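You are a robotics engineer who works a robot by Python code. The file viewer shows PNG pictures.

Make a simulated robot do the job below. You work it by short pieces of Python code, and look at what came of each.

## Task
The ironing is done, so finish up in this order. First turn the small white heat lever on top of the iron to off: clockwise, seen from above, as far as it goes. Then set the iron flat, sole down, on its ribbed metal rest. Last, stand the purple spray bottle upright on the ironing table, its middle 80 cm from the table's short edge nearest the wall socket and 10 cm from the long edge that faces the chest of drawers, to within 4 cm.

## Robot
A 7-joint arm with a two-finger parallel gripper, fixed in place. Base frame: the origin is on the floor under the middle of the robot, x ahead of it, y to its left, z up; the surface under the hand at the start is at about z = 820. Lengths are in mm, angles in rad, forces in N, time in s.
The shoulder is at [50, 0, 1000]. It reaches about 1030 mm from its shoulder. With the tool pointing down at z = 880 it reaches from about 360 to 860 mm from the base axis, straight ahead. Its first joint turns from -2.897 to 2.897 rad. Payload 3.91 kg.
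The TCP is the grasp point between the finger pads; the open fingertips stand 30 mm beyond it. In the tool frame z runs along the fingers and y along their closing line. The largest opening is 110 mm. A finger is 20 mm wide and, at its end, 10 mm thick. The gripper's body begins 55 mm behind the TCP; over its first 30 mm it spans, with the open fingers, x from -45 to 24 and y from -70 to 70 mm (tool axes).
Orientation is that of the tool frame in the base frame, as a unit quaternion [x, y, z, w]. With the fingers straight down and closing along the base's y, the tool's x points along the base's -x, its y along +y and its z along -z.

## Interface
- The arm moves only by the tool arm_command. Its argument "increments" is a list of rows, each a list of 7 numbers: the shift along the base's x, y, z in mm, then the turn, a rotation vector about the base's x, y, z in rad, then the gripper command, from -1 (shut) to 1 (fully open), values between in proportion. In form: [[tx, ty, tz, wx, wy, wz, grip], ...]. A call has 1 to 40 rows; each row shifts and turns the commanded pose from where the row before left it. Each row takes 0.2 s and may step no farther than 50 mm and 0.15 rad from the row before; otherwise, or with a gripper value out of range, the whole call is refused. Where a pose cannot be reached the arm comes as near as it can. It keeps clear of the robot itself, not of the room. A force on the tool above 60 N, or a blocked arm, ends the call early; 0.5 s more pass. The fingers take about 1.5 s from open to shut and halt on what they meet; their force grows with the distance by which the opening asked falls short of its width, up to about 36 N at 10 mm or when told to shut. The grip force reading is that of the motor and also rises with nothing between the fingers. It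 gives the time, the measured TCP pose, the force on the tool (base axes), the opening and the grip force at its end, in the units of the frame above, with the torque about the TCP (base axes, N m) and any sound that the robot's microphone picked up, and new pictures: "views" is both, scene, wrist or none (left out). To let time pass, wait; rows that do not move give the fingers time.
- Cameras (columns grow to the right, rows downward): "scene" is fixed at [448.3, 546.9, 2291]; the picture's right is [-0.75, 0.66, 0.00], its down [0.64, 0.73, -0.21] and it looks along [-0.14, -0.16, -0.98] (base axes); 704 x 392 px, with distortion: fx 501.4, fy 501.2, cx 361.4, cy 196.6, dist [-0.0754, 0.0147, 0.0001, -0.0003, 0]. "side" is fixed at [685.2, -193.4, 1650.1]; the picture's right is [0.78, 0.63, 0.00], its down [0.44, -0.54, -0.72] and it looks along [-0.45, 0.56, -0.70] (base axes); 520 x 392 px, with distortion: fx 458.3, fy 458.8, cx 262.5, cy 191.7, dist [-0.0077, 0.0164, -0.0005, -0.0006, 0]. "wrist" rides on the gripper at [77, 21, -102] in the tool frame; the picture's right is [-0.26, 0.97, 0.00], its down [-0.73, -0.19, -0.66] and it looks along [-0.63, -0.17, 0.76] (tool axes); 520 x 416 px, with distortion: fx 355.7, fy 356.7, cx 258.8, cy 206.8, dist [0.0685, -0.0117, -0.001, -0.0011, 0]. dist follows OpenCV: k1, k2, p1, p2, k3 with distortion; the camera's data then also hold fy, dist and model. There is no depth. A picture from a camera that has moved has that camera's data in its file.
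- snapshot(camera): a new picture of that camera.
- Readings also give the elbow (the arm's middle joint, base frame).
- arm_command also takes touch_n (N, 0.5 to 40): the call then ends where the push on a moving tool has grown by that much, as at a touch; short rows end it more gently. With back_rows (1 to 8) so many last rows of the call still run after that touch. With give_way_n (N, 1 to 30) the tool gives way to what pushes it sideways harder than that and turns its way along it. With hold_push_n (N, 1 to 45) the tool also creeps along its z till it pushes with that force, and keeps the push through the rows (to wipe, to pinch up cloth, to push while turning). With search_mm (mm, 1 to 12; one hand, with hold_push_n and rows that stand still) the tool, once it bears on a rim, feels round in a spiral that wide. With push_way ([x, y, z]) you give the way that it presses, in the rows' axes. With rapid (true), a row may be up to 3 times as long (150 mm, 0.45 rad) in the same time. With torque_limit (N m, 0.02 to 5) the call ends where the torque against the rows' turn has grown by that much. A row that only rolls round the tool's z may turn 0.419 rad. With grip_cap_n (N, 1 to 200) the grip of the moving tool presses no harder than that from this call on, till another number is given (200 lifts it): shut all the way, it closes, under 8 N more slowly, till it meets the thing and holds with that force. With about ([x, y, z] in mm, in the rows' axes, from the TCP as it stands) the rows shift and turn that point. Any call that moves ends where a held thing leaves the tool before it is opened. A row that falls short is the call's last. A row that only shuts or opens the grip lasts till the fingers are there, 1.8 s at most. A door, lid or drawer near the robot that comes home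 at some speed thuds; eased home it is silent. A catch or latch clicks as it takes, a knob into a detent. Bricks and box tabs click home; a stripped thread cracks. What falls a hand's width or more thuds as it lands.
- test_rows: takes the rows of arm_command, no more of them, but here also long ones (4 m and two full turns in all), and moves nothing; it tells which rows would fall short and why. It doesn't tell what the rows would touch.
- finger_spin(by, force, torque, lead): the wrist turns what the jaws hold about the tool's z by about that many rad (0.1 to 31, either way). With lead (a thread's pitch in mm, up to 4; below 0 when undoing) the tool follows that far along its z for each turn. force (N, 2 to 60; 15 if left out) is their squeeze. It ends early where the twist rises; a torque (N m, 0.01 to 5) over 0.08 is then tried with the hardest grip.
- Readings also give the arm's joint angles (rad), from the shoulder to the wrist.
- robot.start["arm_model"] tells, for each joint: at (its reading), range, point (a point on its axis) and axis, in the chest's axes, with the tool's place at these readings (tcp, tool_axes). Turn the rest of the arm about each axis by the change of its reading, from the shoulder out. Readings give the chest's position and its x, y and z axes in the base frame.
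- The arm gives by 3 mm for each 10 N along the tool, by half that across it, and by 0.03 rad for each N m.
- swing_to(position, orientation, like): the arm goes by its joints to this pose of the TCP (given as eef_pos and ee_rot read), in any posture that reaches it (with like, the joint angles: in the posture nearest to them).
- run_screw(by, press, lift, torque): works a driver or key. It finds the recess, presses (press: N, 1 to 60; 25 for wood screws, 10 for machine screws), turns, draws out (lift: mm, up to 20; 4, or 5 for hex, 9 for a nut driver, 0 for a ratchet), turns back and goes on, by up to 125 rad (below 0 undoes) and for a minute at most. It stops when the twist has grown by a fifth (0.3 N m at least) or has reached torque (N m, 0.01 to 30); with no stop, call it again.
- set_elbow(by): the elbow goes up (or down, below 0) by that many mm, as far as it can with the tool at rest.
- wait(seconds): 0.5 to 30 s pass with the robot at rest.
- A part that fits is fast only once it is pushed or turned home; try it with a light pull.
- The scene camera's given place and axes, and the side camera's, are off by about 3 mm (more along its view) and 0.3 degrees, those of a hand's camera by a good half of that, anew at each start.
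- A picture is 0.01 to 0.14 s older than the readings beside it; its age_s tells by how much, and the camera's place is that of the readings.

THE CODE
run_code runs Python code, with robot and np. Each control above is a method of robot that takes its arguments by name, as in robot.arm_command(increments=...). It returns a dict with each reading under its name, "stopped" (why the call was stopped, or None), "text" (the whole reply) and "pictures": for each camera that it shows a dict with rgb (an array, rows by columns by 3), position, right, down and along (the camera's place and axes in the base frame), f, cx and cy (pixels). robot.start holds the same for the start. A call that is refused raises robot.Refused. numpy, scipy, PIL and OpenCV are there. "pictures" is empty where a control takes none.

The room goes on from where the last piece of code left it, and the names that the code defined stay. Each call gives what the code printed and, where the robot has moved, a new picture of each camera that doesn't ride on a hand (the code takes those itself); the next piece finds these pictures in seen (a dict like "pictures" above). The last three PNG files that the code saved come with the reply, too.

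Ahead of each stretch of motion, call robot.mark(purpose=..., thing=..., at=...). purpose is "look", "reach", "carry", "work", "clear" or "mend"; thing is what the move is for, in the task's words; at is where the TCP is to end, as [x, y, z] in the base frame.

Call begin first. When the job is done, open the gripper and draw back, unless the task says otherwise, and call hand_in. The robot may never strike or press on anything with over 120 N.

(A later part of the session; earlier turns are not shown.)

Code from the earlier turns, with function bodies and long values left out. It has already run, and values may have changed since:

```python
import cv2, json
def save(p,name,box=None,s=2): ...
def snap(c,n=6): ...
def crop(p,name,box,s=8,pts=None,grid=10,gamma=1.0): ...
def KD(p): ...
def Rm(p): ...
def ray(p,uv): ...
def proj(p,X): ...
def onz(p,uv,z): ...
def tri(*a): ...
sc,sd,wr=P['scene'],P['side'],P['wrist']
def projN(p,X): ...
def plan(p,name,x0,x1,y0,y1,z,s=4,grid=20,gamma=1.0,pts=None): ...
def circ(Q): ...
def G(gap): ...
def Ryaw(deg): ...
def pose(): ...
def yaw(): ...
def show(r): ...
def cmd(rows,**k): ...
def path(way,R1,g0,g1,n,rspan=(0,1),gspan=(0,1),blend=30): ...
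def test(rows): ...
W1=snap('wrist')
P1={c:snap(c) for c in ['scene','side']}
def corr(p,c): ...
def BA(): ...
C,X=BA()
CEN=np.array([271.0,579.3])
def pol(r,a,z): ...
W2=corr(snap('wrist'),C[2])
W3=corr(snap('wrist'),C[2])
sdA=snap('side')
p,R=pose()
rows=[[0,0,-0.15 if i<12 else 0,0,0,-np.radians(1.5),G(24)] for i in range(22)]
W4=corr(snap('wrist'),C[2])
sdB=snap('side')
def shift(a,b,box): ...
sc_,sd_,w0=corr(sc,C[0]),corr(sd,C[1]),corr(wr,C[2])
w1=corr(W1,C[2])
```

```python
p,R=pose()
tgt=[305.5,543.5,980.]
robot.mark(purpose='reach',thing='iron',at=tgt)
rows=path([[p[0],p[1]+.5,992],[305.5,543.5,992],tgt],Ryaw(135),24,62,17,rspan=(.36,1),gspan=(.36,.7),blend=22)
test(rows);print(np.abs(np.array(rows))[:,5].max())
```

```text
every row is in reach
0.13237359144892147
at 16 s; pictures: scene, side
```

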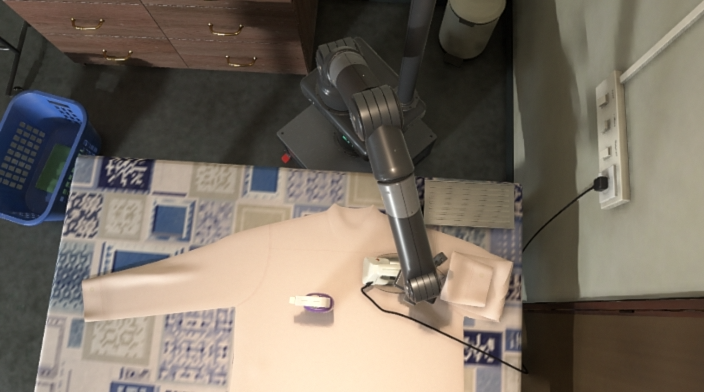

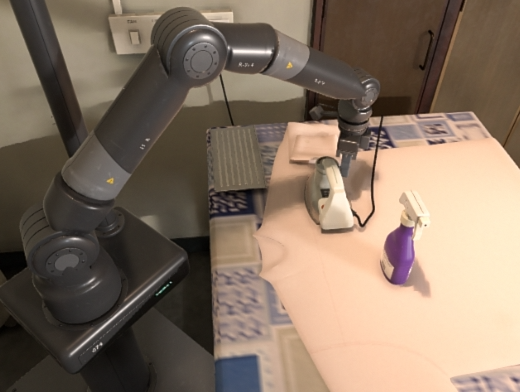

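```python
r=cmd(rows)
W5=corr(snap('wrist'),C[2]);save(W5,'a.png')
sd5=corr(snap('side'),C[1]);crop(sd5,'b.png',(290,130,380,240),9)
plan(W5,'c.png',230,400,460,630,928,6,10,pts=[pose()[0]])
```

```text
time_s: 19.4
eef_pos: [303.8, 542.0, 980.4]
ee_rot: [0.387, 0.922, 0.001, 0.0]
ft_force: [-0.3, -0.4, 0.4]
wrist_torque: [-0.01, 0.01, 0.06]
finger_gap: 62.0
gripper_force: 0.0
joint angles: [-1.321, 0.503, -0.257, 1.606, 0.141, 1.051, 1.82]
elbow: [120.0, 224.4, 1351.9]
joints allow a turn about the tool's z of: [1.571, -5.76]
chest position: [-0.0, 1.5, 1000.2]
chest axes: [[1.0, 0.0, 0.0], [0.0, 1.0, -0.0001], [0.0, 0.0001, 1.0]]
at 19 s; pictures: scene, side, a.png, b.png, c.png
```

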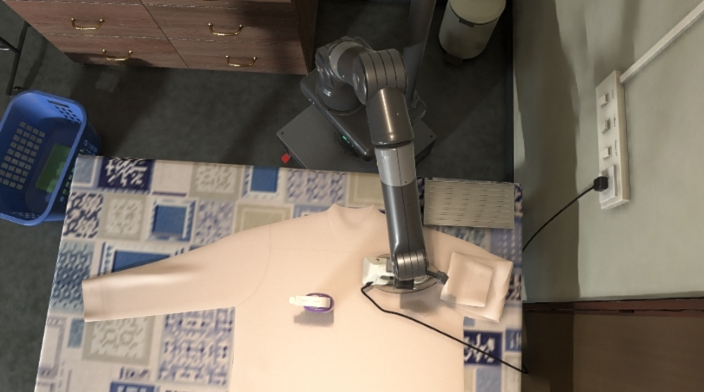

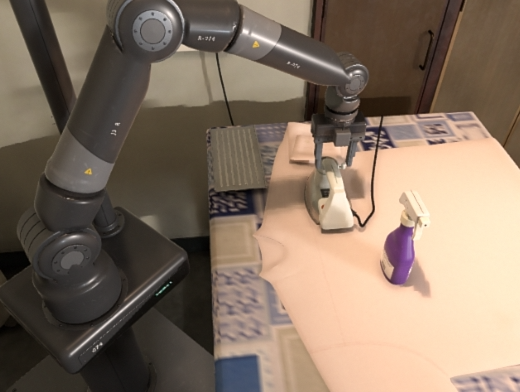

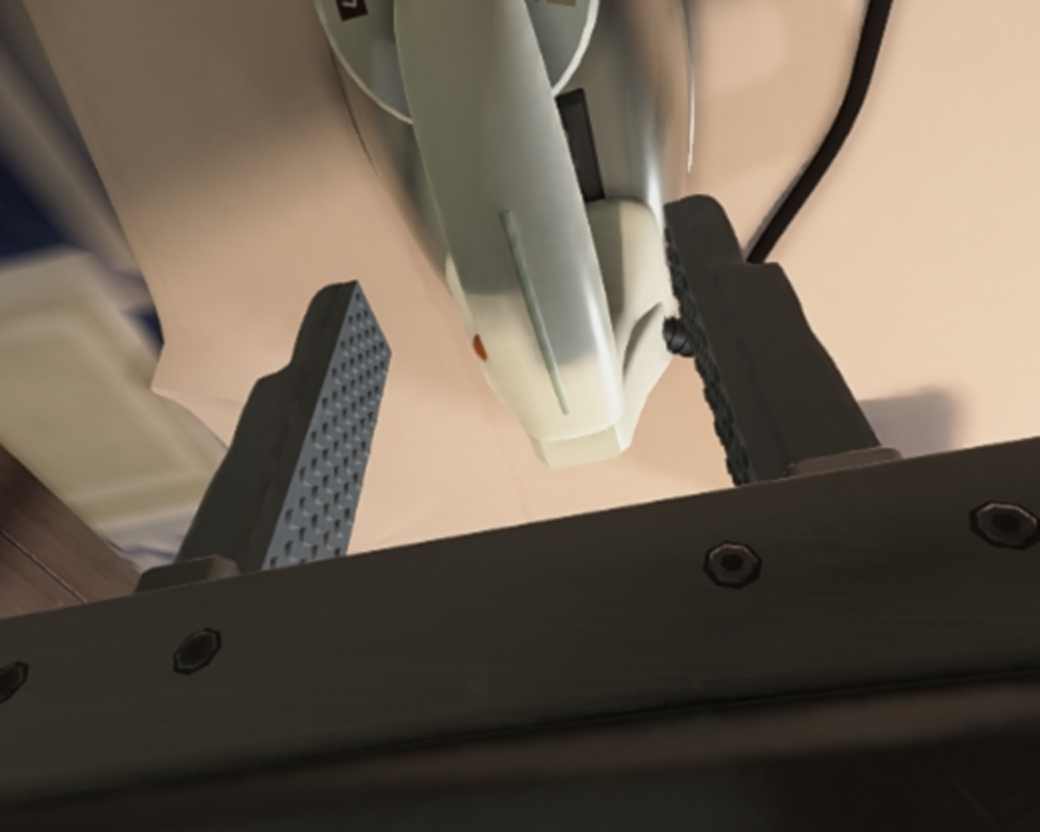

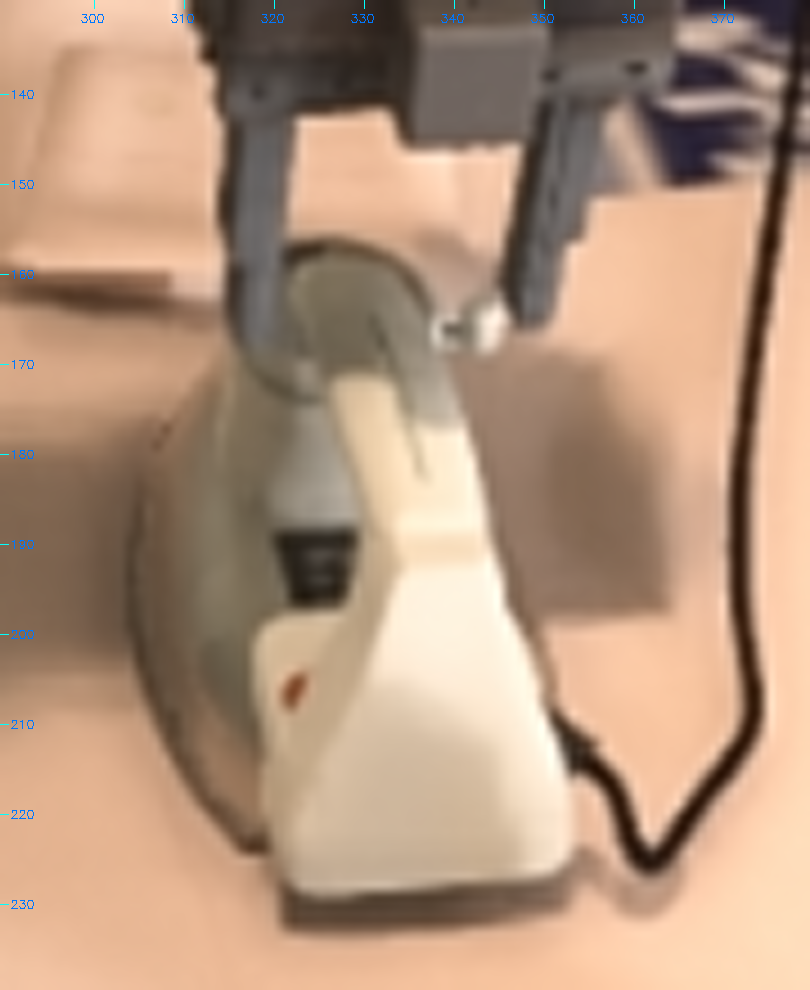

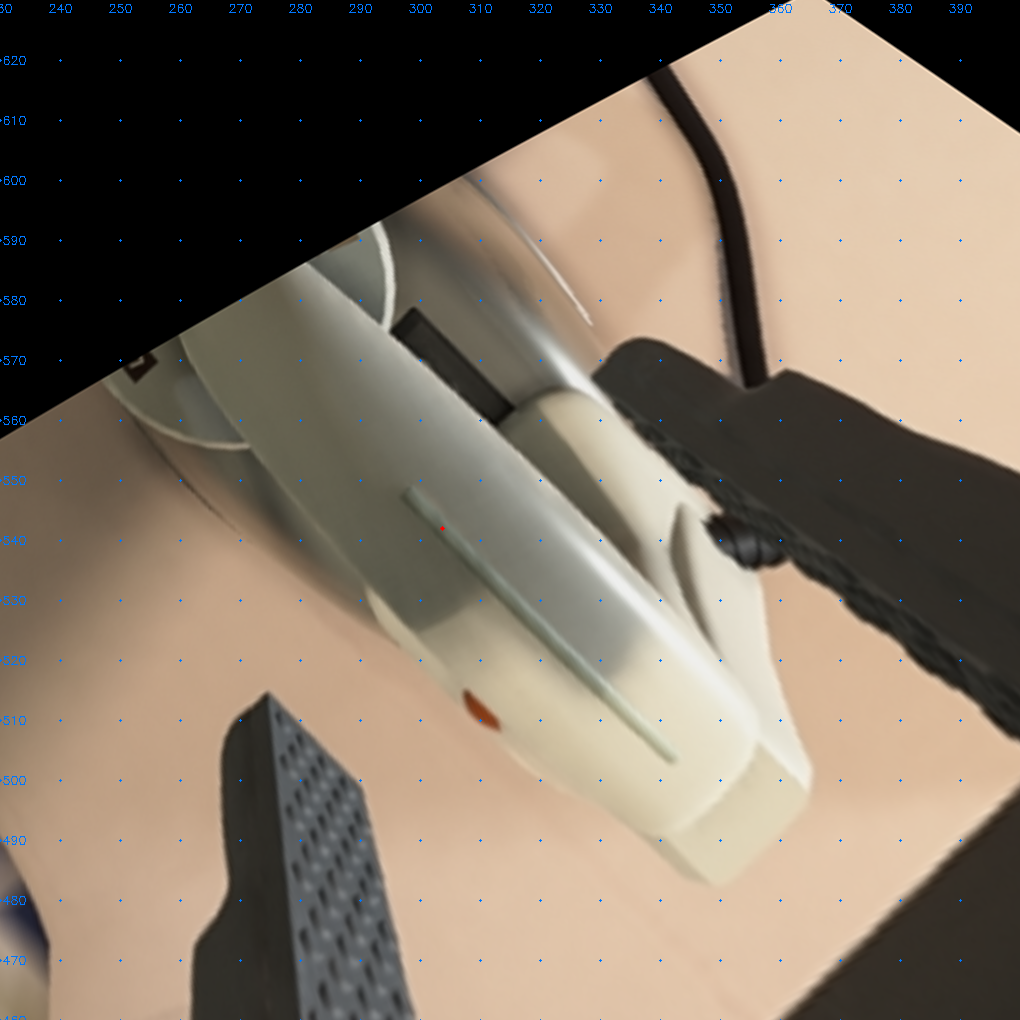

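```python
print(onz(W5,(253,106),938),onz(W5,(283.3,206.5),935))
tgt=[302.3,545.7,922.]
robot.mark(purpose='reach',thing='iron',at=tgt)
rows=path([tgt],Ryaw(135),62,62,6)+[[0]*6+[-1]]
r=cmd(rows)
W6=corr(snap('wrist'),C[2]);save(W6,'a.png')
sc6=corr(snap('scene'),C[0]);sd6=corr(snap('side'),C[1])
plan(sc6,'b.png',-180,420,330,720,825,2,50)
plan(sd6,'c.png',-180,420,330,720,825,2,50)
```

```text
[295.97 552.34 938.  ] [338.98 508.28 935.  ]
time_s: 21.9
eef_pos: [305.1, 546.7, 922.3]
ee_rot: [0.383, 0.924, 0.0, 0.0]
ft_force: [-1.6, -0.9, 1.3]
wrist_torque: [-0.04, -0.04, -0.01]
finger_gap: 31.9
gripper_force: 35.9
joint angles: [-1.309, 0.576, -0.237, 1.644, 0.157, 0.941, 1.801]
elbow: [126.8, 249.5, 1331.7]
joints allow a turn about the tool's z of: [1.745, -5.76]
chest position: [-0.0, 1.5, 1000.2]
chest axes: [[1.0, 0.0, 0.0], [0.0, 1.0, -0.0001], [0.0, 0.0001, 1.0]]
at 22 s; pictures: scene, side, a.png, b.png, c.png
```

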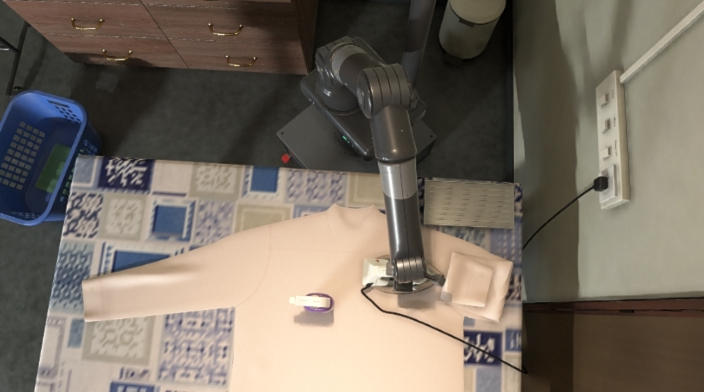

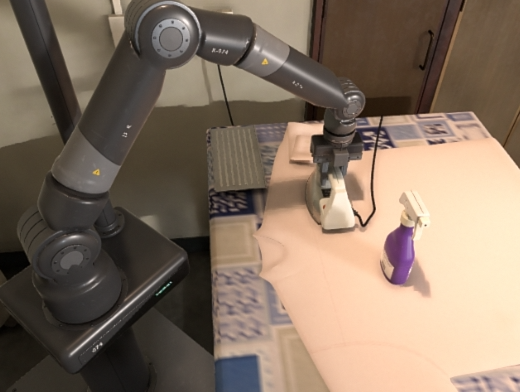

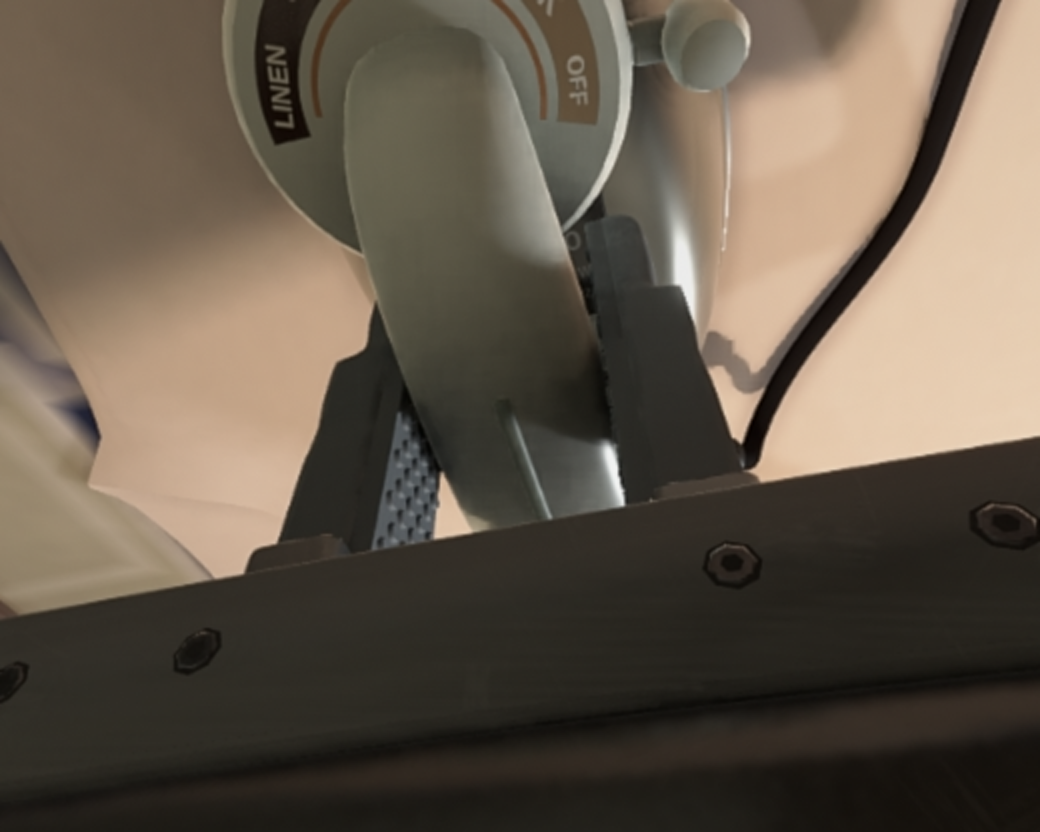

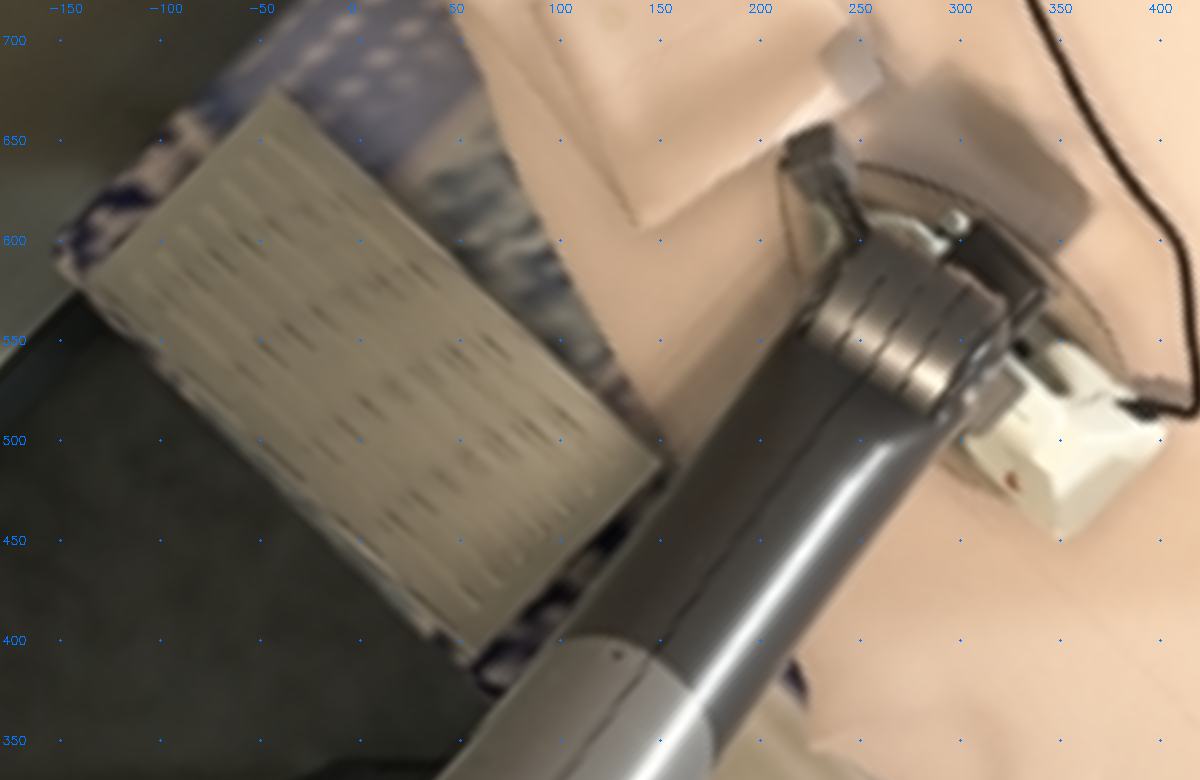

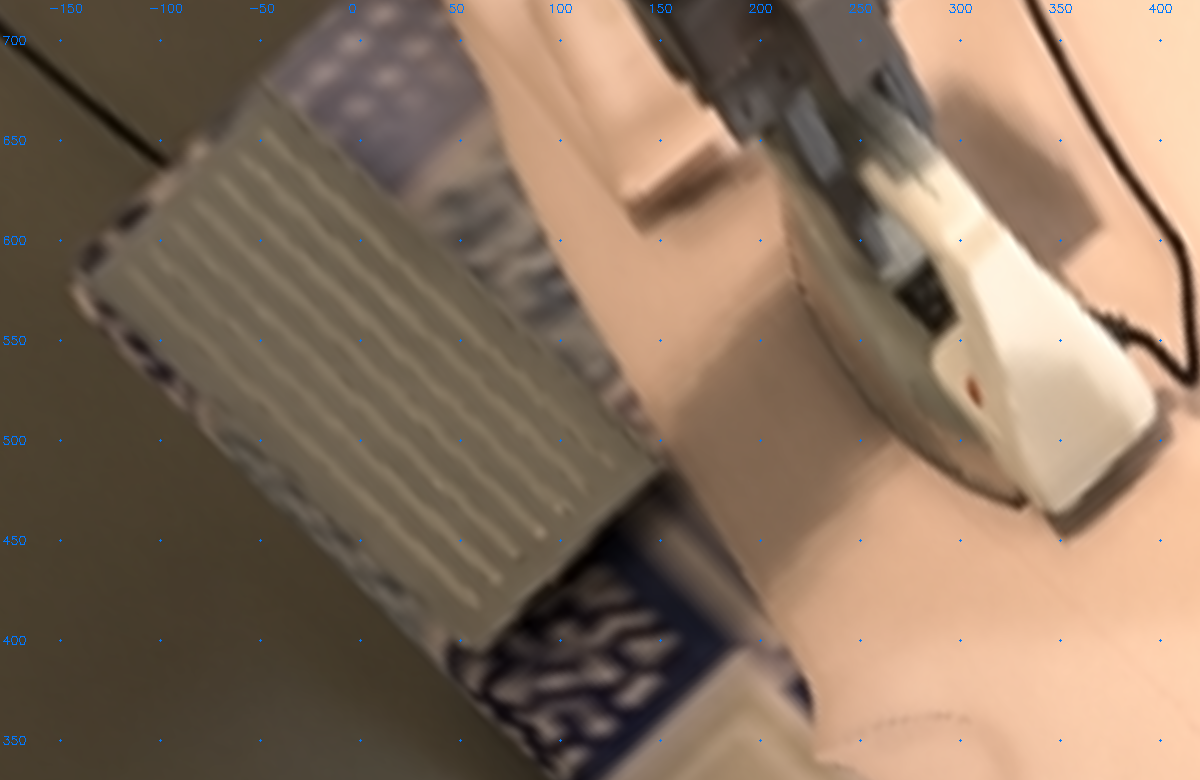

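```python
REST=[21.3,519.3,928.]
robot.mark(purpose='carry',thing='iron',at=REST)
p,R=pose()
rows=path([[p[0],p[1],950],[p[0]-6,p[1]-3,977]],None,0,0,7,blend=12)
r=cmd(rows)
W7=corr(snap('wrist'),C[2]);save(np.hstack([W6['rgb'],W7['rgb']]),'a.png',s=1.3)
crop(snap('side'),'b.png',(270,100,400,250),7)
```

```text
time_s: 23.8
eef_pos: [296.5, 544.1, 977.1]
ee_rot: [0.381, 0.925, 0.0, -0.001]
ft_force: [-0.5, 1.4, -12.3]
wrist_torque: [0.07, 0.1, 0.14]
finger_gap: 31.9
gripper_force: 36.5
joint angles: [-1.323, 0.501, -0.243, 1.616, 0.136, 1.042, 1.822]
elbow: [116.8, 228.4, 1349.6]
joints allow a turn about the tool's z of: [1.571, -5.76]
chest position: [0.1, 1.7, 1000.2]
chest axes: [[1.0, 0.0, -0.0002], [0.0, 1.0, -0.0004], [0.0002, 0.0004, 1.0]]
at 24 s; pictures: scene, side, a.png, b.png
```

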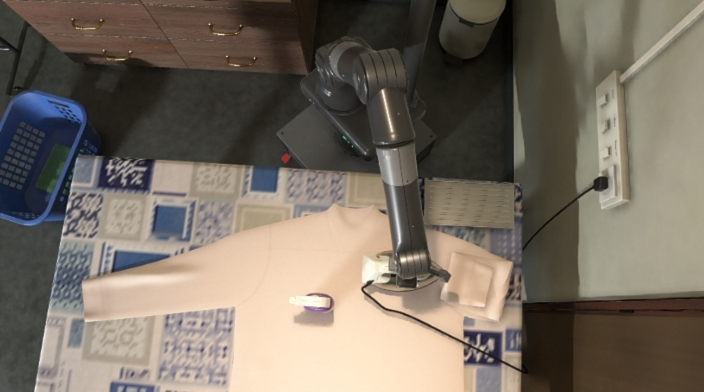

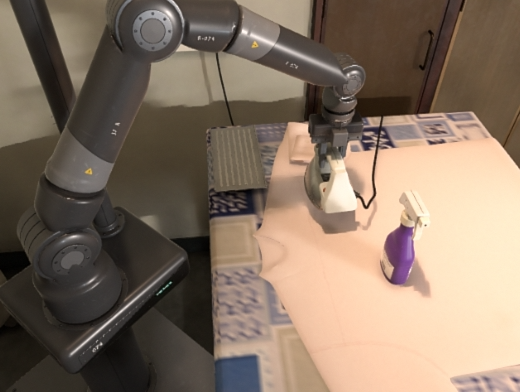

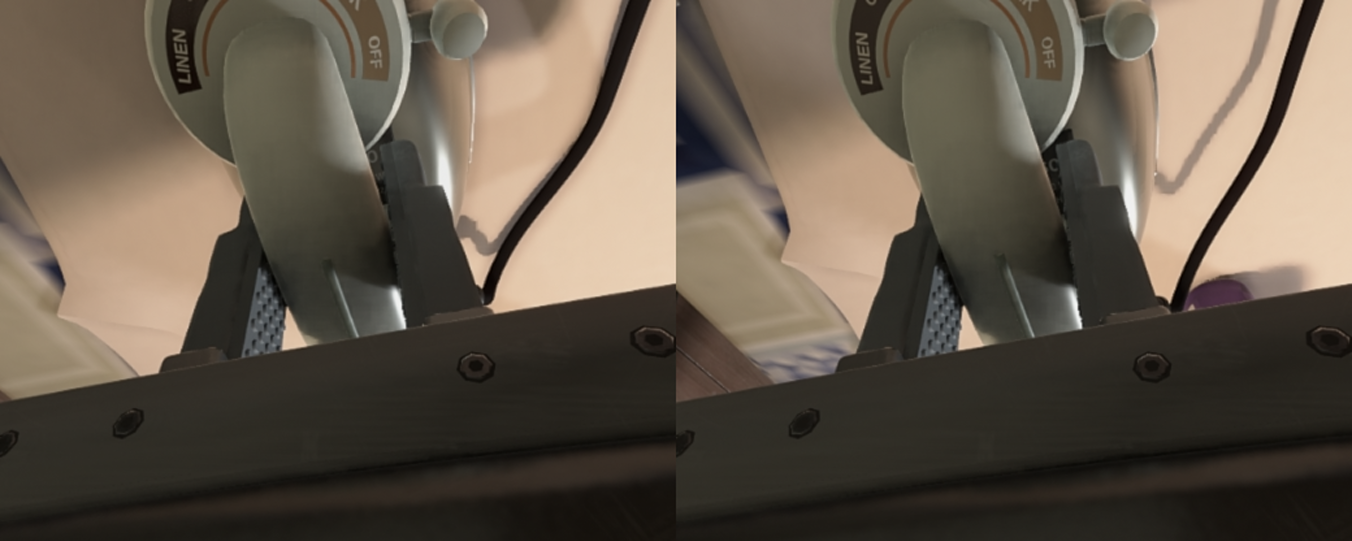

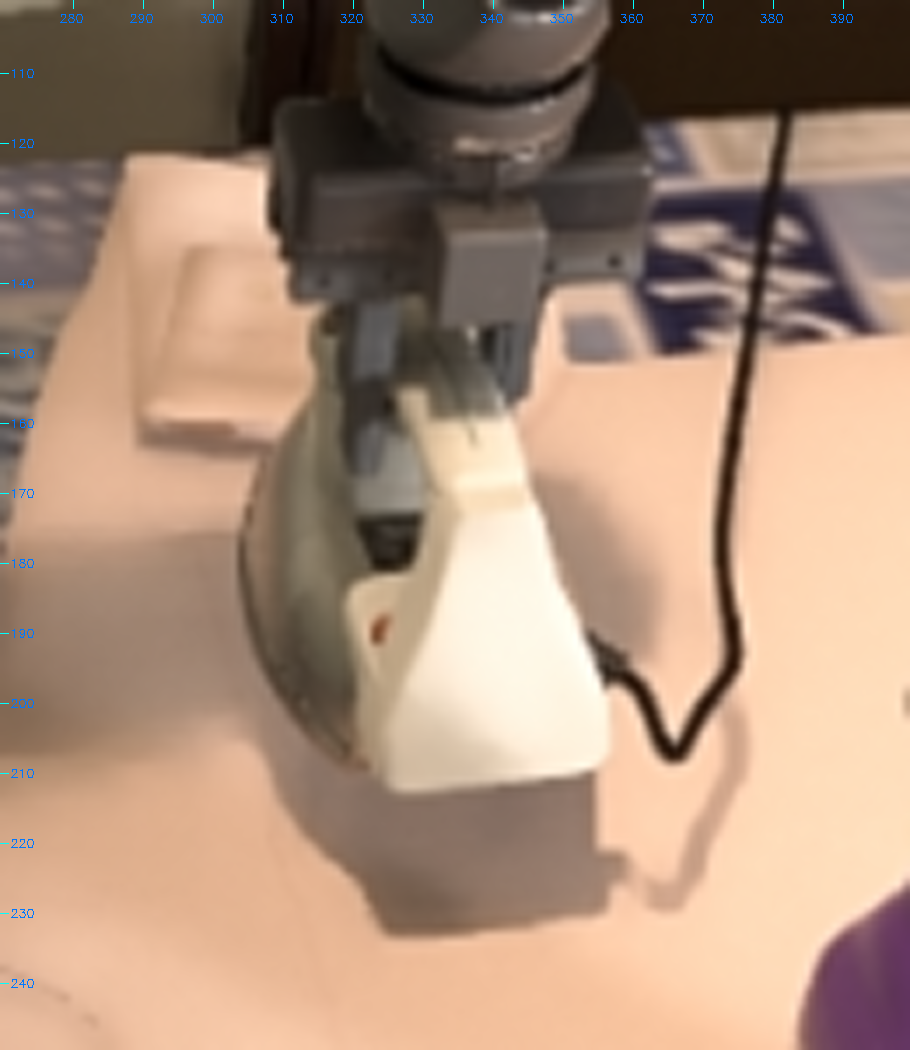

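```python
rows=path([[255,535,992],[21.3,519.3,992],[21.3,519.3,948]],Ryaw(135.5),0,0,17,blend=40)
test(rows)
r=cmd(rows)
W8=corr(snap('wrist'),C[2]);save(W8,'a.png')
sc8=corr(snap('scene'),C[0]);sd8=corr(snap('side'),C[1])
crop(sc8,'b.png',(400,150,550,280),7)
crop(sd8,'c.png',(180,70,330,210),7)
```

```text
every row is in reach
time_s: 27.6
eef_pos: [24.1, 516.7, 947.0]
ee_rot: [0.382, 0.924, 0.0, 0.002]
ft_force: [0.0, -0.1, -12.3]
wrist_torque: [0.04, 0.1, -0.04]
finger_gap: 31.9
gripper_force: 35.6
joint angles: [-1.749, 0.365, -0.15, 1.904, 0.066, 0.881, 2.351]
elbow: [22.1, 184.6, 1382.2]
joints allow a turn about the tool's z of: [0.524, -6.283]
chest position: [-0.0, 1.7, 1000.2]
chest axes: [[1.0, 0.0, 0.0], [0.0, 1.0, -0.0003], [0.0, 0.0003, 1.0]]
at 28 s; pictures: scene, side, a.png, b.png, c.png
```

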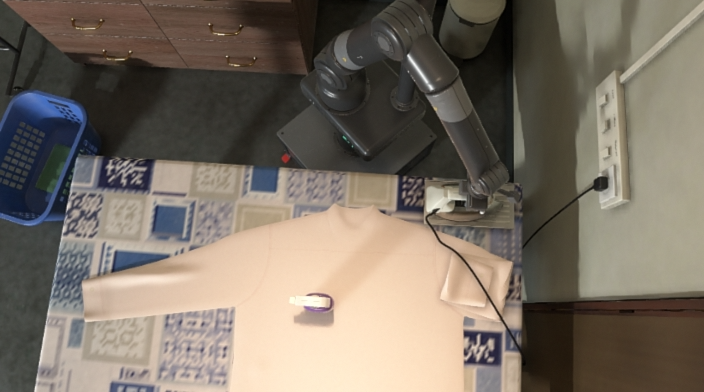

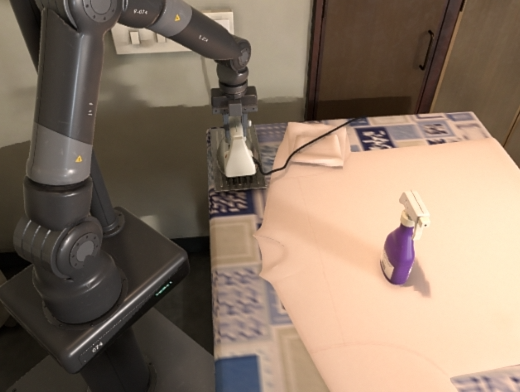

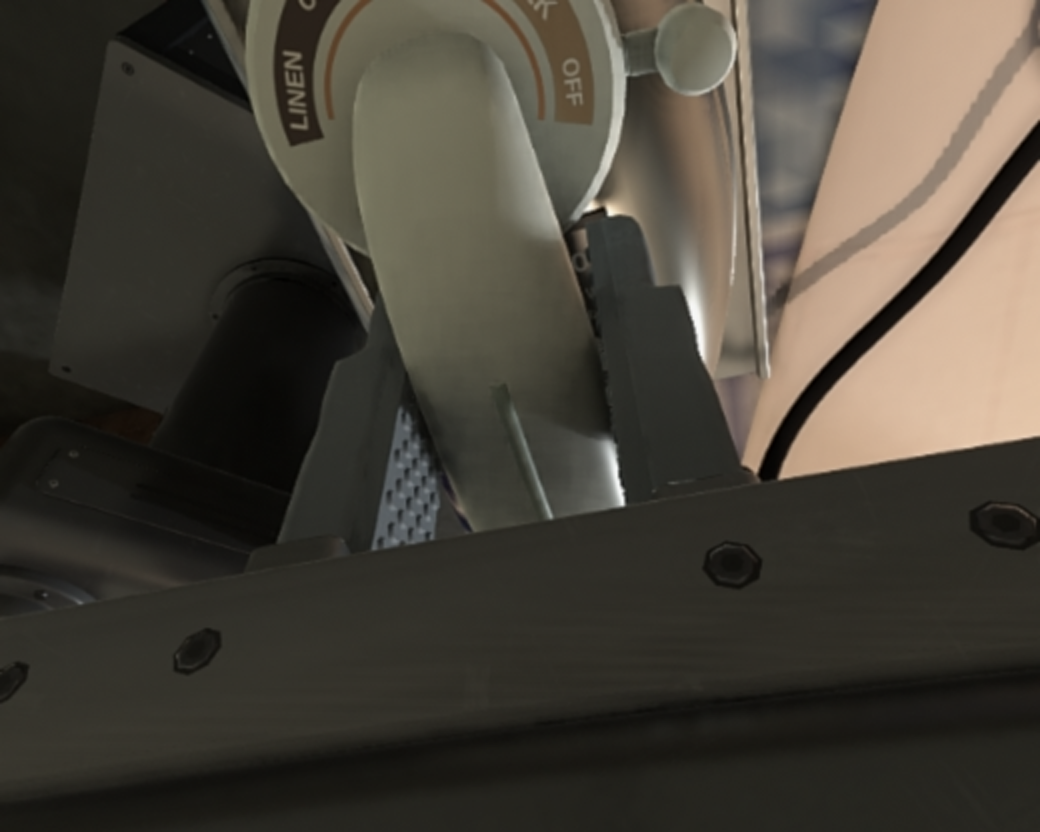

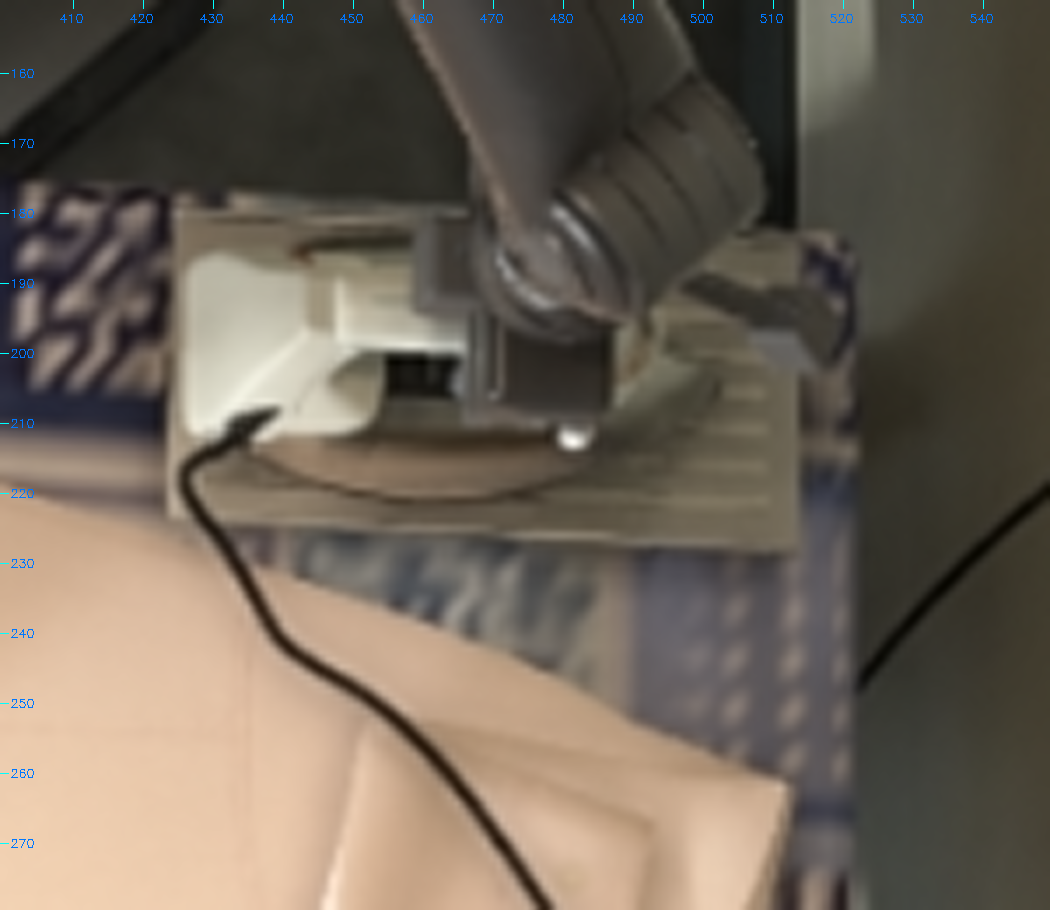

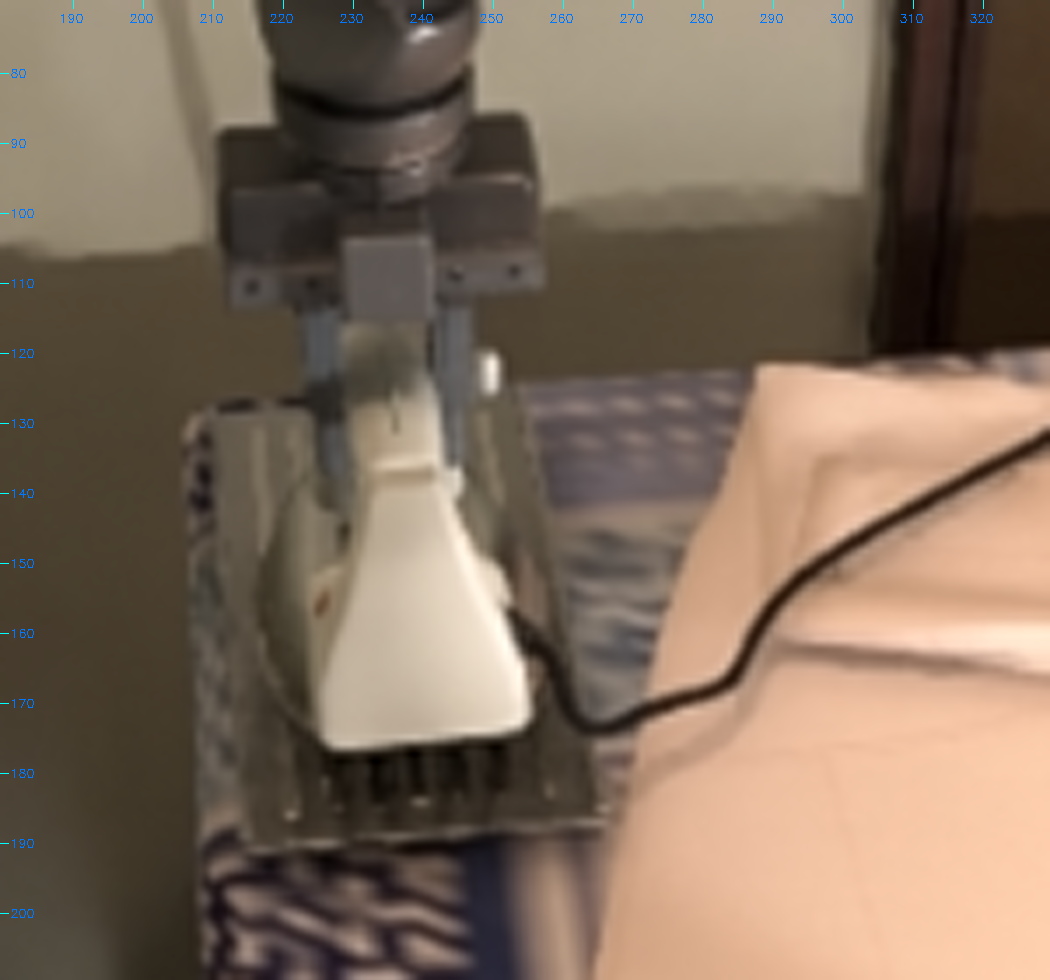

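```python
crop(W6,'a.png',(100,0,390,270),4,grid=20)
crop(W8,'b.png',(100,0,390,270),4,grid=20)
print('lamp',tri((sc8,(442.7,185.7)),(sd8,(225.6,155.7))))
print('knob',tri((sc8,(481.3,212)),(sd8,(249.6,121)),(W8,(347.5,26))), 'before',tri((sd6,tuple(proj(sd6,onz(W6,(355.5,27),910)))),(W6,(355.5,27))))
print('gf',tri((sd8,(235.6,123.5)),(W8,(249.5,193))))
print('tip',onz(sc8,(503,204),835))
```

```text
lamp (array([ 51.69, 447.73, 905.17]), [0.3, 0.3])
knob (array([ 25.95, 574.97, 928.2 ]), [2.2, 1.3, 1.3]) before (array([305.15, 604.79, 910.03]), [0.0, 0.0])
gf (array([ 23.16, 518.7 , 952.12]), [2.1, 2.1])
tip [-66.55 602.38 835.  ]
at 28 s; pictures: a.png, b.png
```

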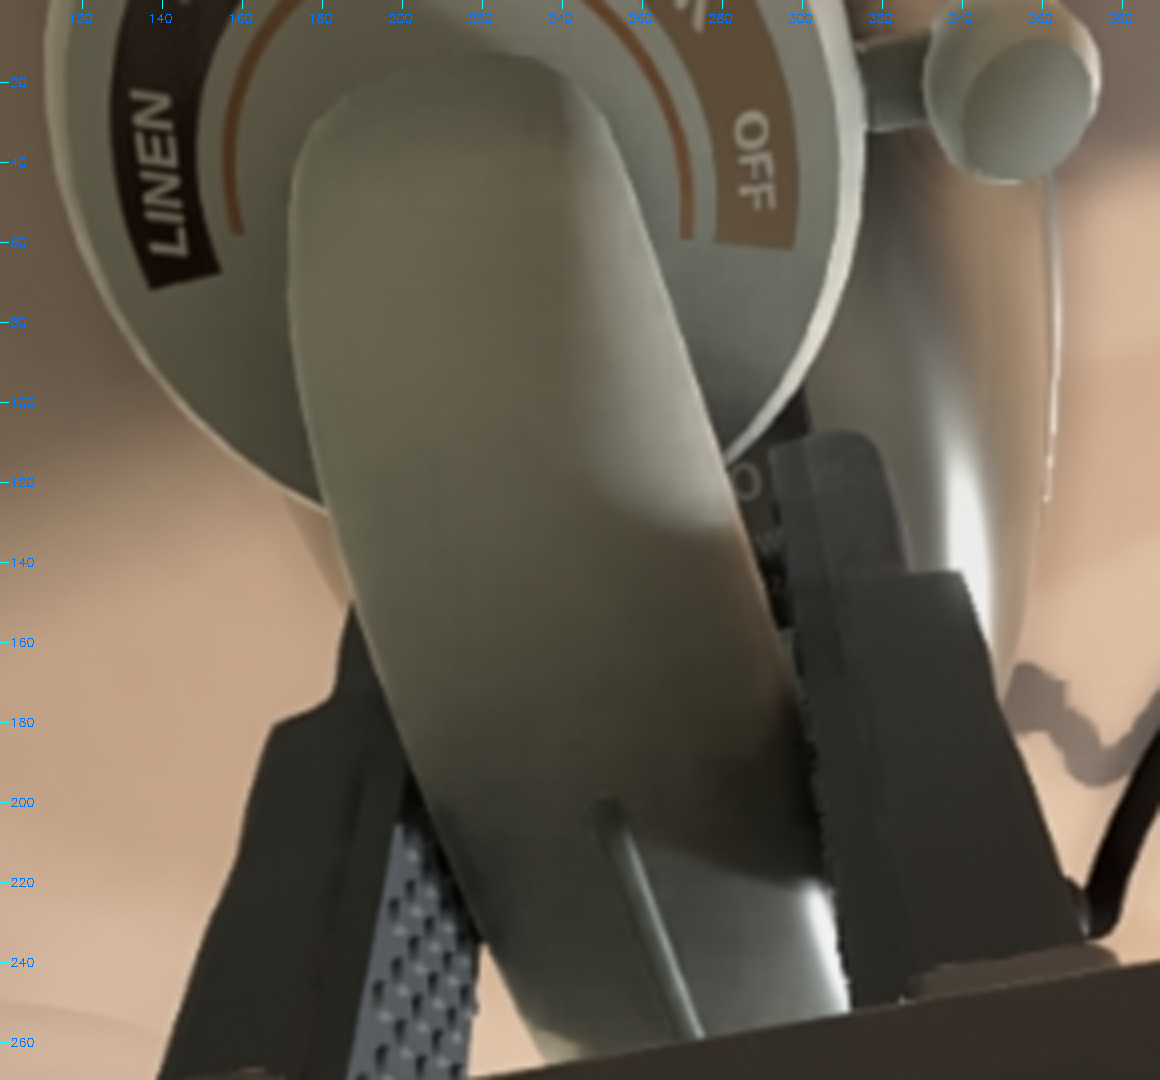

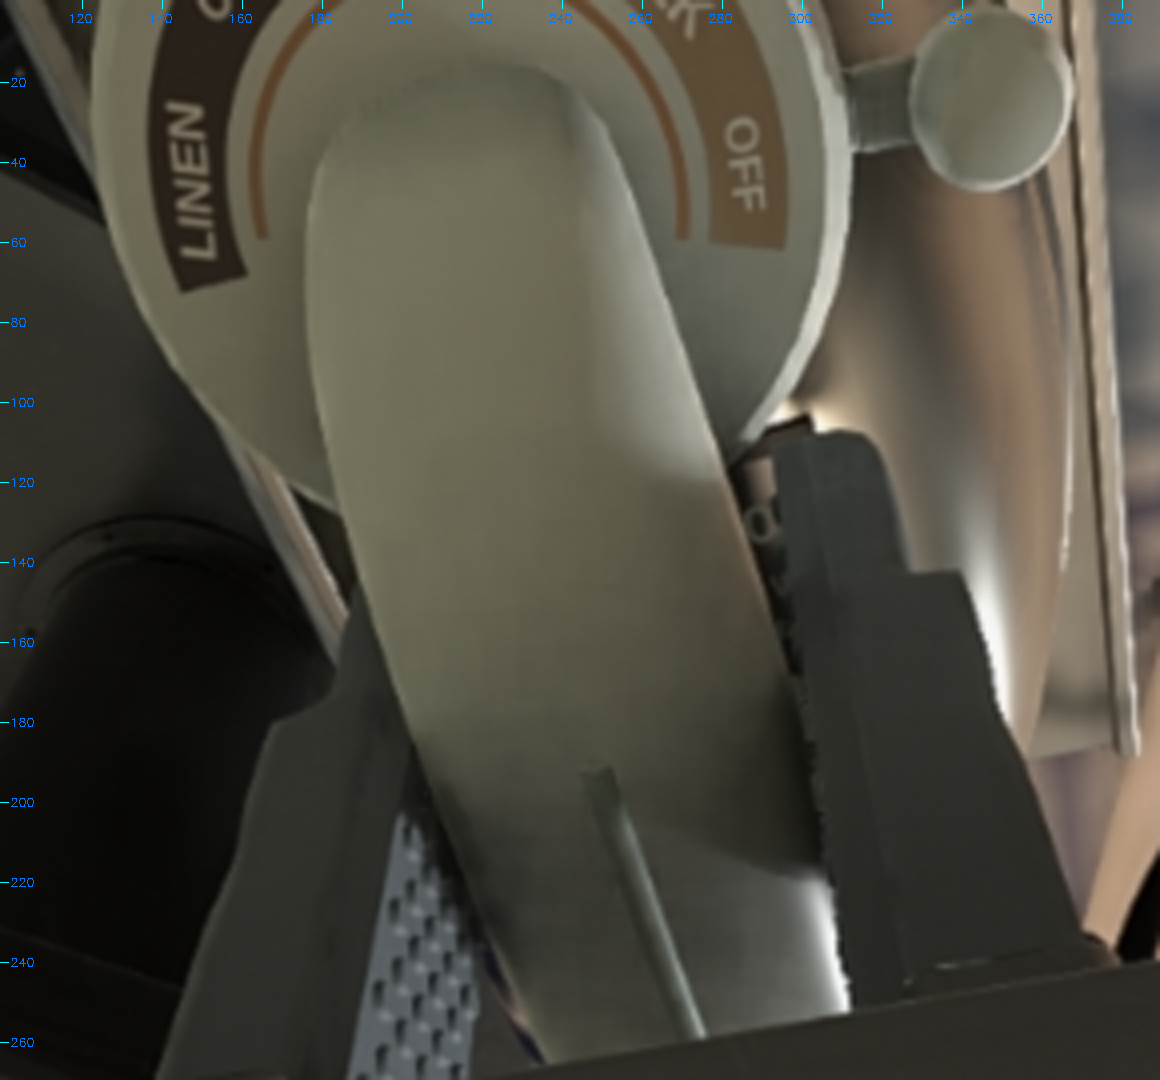

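```python
a=np.array([.701,.713,0])*0.12/4
rows=[[-.9,1.0,-1.5,*a,-1] for i in range(4)]+[[0,0,-2,0,0,0,-1] for i in range(12)]
r=cmd(rows,touch_n=10)
W9=corr(snap('wrist'),C[2]);save(W9,'a.png')
sc9=corr(snap('scene'),C[0]);sd9=corr(snap('side'),C[1])
crop(sc9,'b.png',(400,150,550,280),7)
crop(sd9,'c.png',(180,70,330,210),7)
```

```text
time_s: 30.8
eef_pos: [20.5, 522.2, 936.7]
ee_rot: [0.382, 0.922, 0.024, -0.054]
ft_force: [0.1, -0.2, -11.3]
wrist_torque: [0.07, 0.1, -0.03]
finger_gap: 31.9
gripper_force: 36.4
joint angles: [-1.691, 0.354, -0.11, 1.957, 0.169, 0.75, 2.255]
elbow: [29.2, 181.9, 1378.8]
joints allow a turn about the tool's z of: [0.698, -6.283]
chest position: [-0.0, 1.6, 1000.2]
chest axes: [[1.0, 0.0, 0.0], [0.0, 1.0, -0.0003], [0.0, 0.0003, 1.0]]
stopped in row 10: the force on the tool changed by as much as was asked; the commanded pose now lies on the row's line, as far along as the tool got
at 31 s; pictures: scene, side, a.png, b.png, c.png
```

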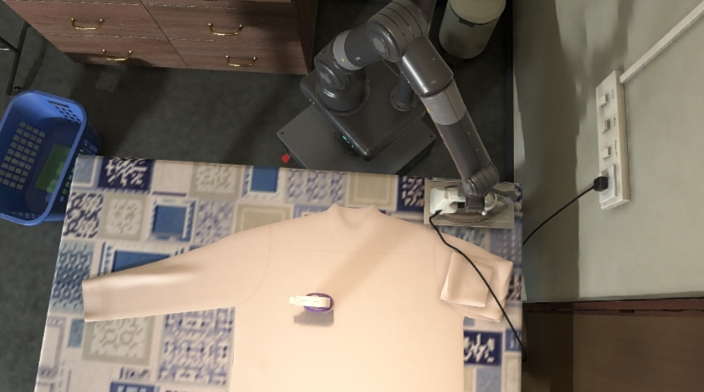

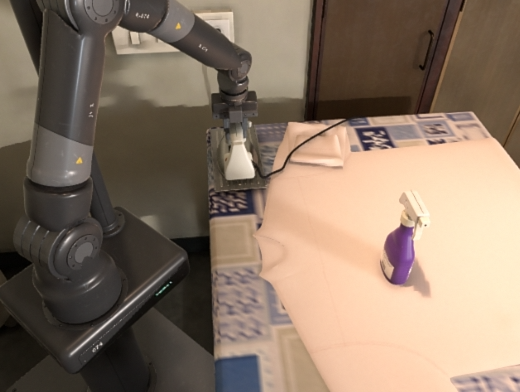

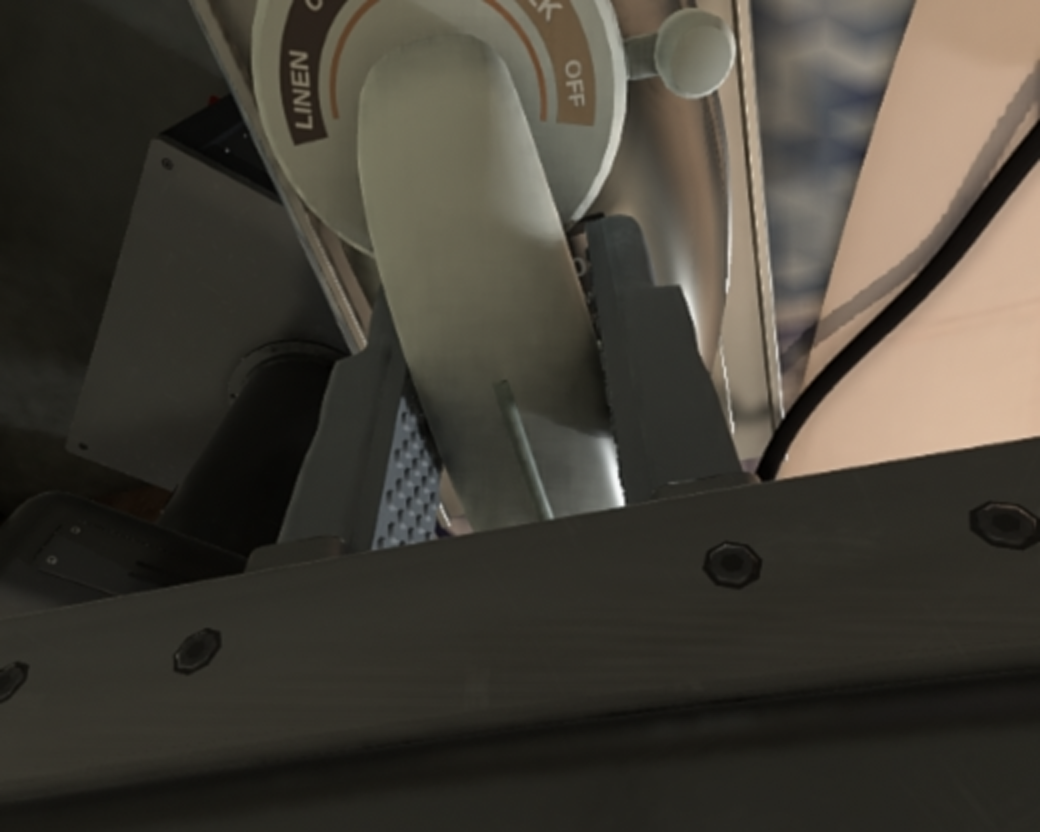

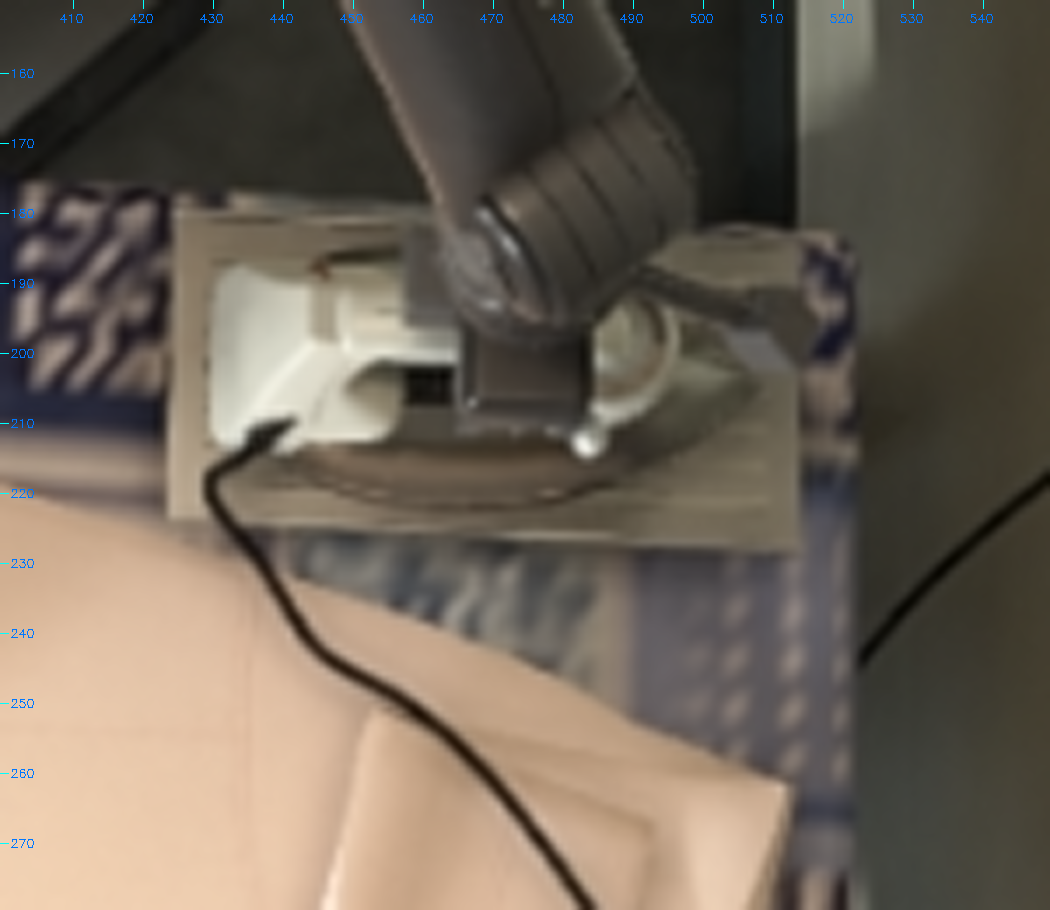

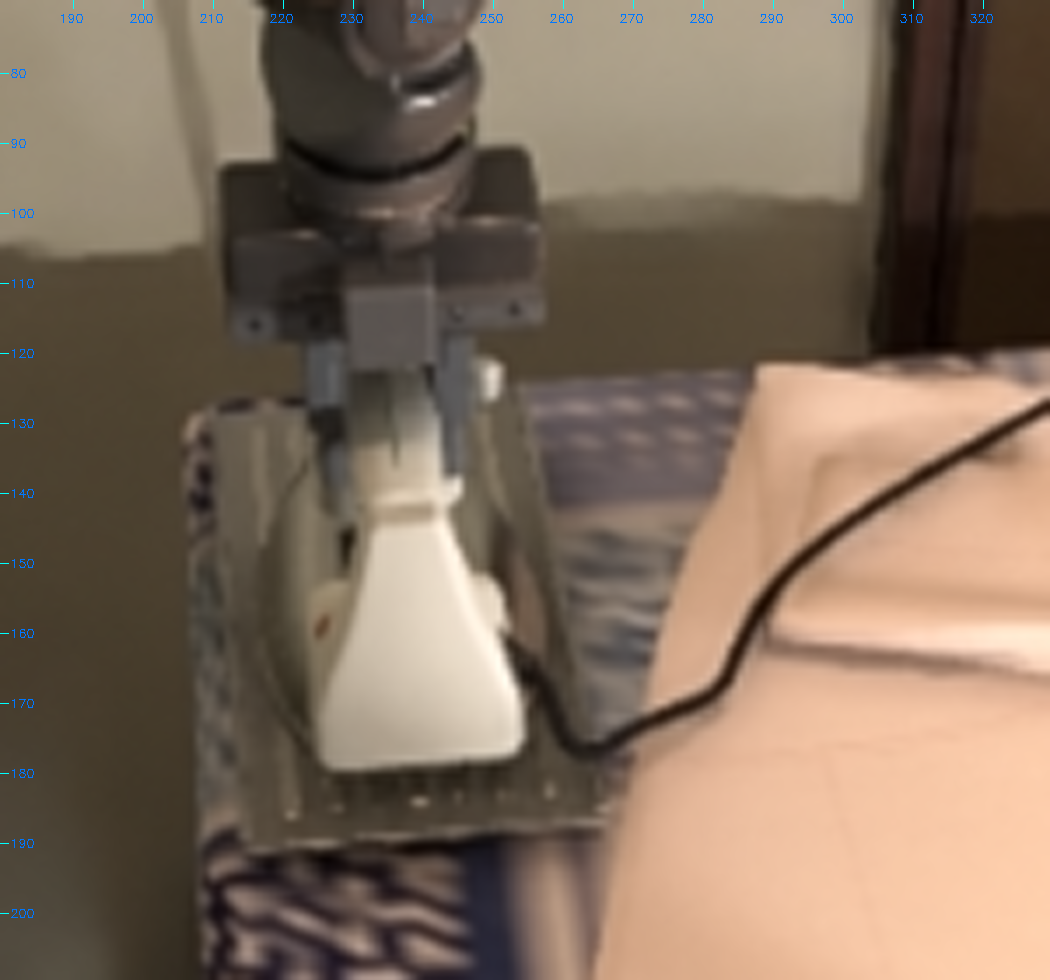

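```python
r=cmd([[0,0,-2,0,0,0,-1],[0,0,-2,0,0,0,-1]])
scb=corr(snap('scene'),C[0]);sdb=corr(snap('side'),C[1])
crop(scb,'a.png',(280,280,345,335),14,gamma=2)
crop(sdb,'b.png',(365,180,445,300),9,gamma=1.5)
crop(w0,'c.png',(210,190,310,280),9)
```

```text
time_s: 31.5
eef_pos: [20.5, 521.9, 936.7]
ee_rot: [0.381, 0.923, 0.025, -0.053]
ft_force: [-0.2, 1.2, -2.5]
wrist_torque: [0.05, -0.03, -0.03]
finger_gap: 31.9
gripper_force: 35.9
joint angles: [-1.691, 0.354, -0.11, 1.958, 0.169, 0.749, 2.257]
elbow: [29.2, 181.9, 1378.8]
joints allow a turn about the tool's z of: [0.698, -6.283]
chest position: [-0.0, 1.5, 1000.2]
chest axes: [[1.0, 0.0, 0.0], [0.0, 1.0, -0.0001], [0.0, 0.0001, 1.0]]
at 32 s; pictures: scene, side, a.png, b.png, c.png
```

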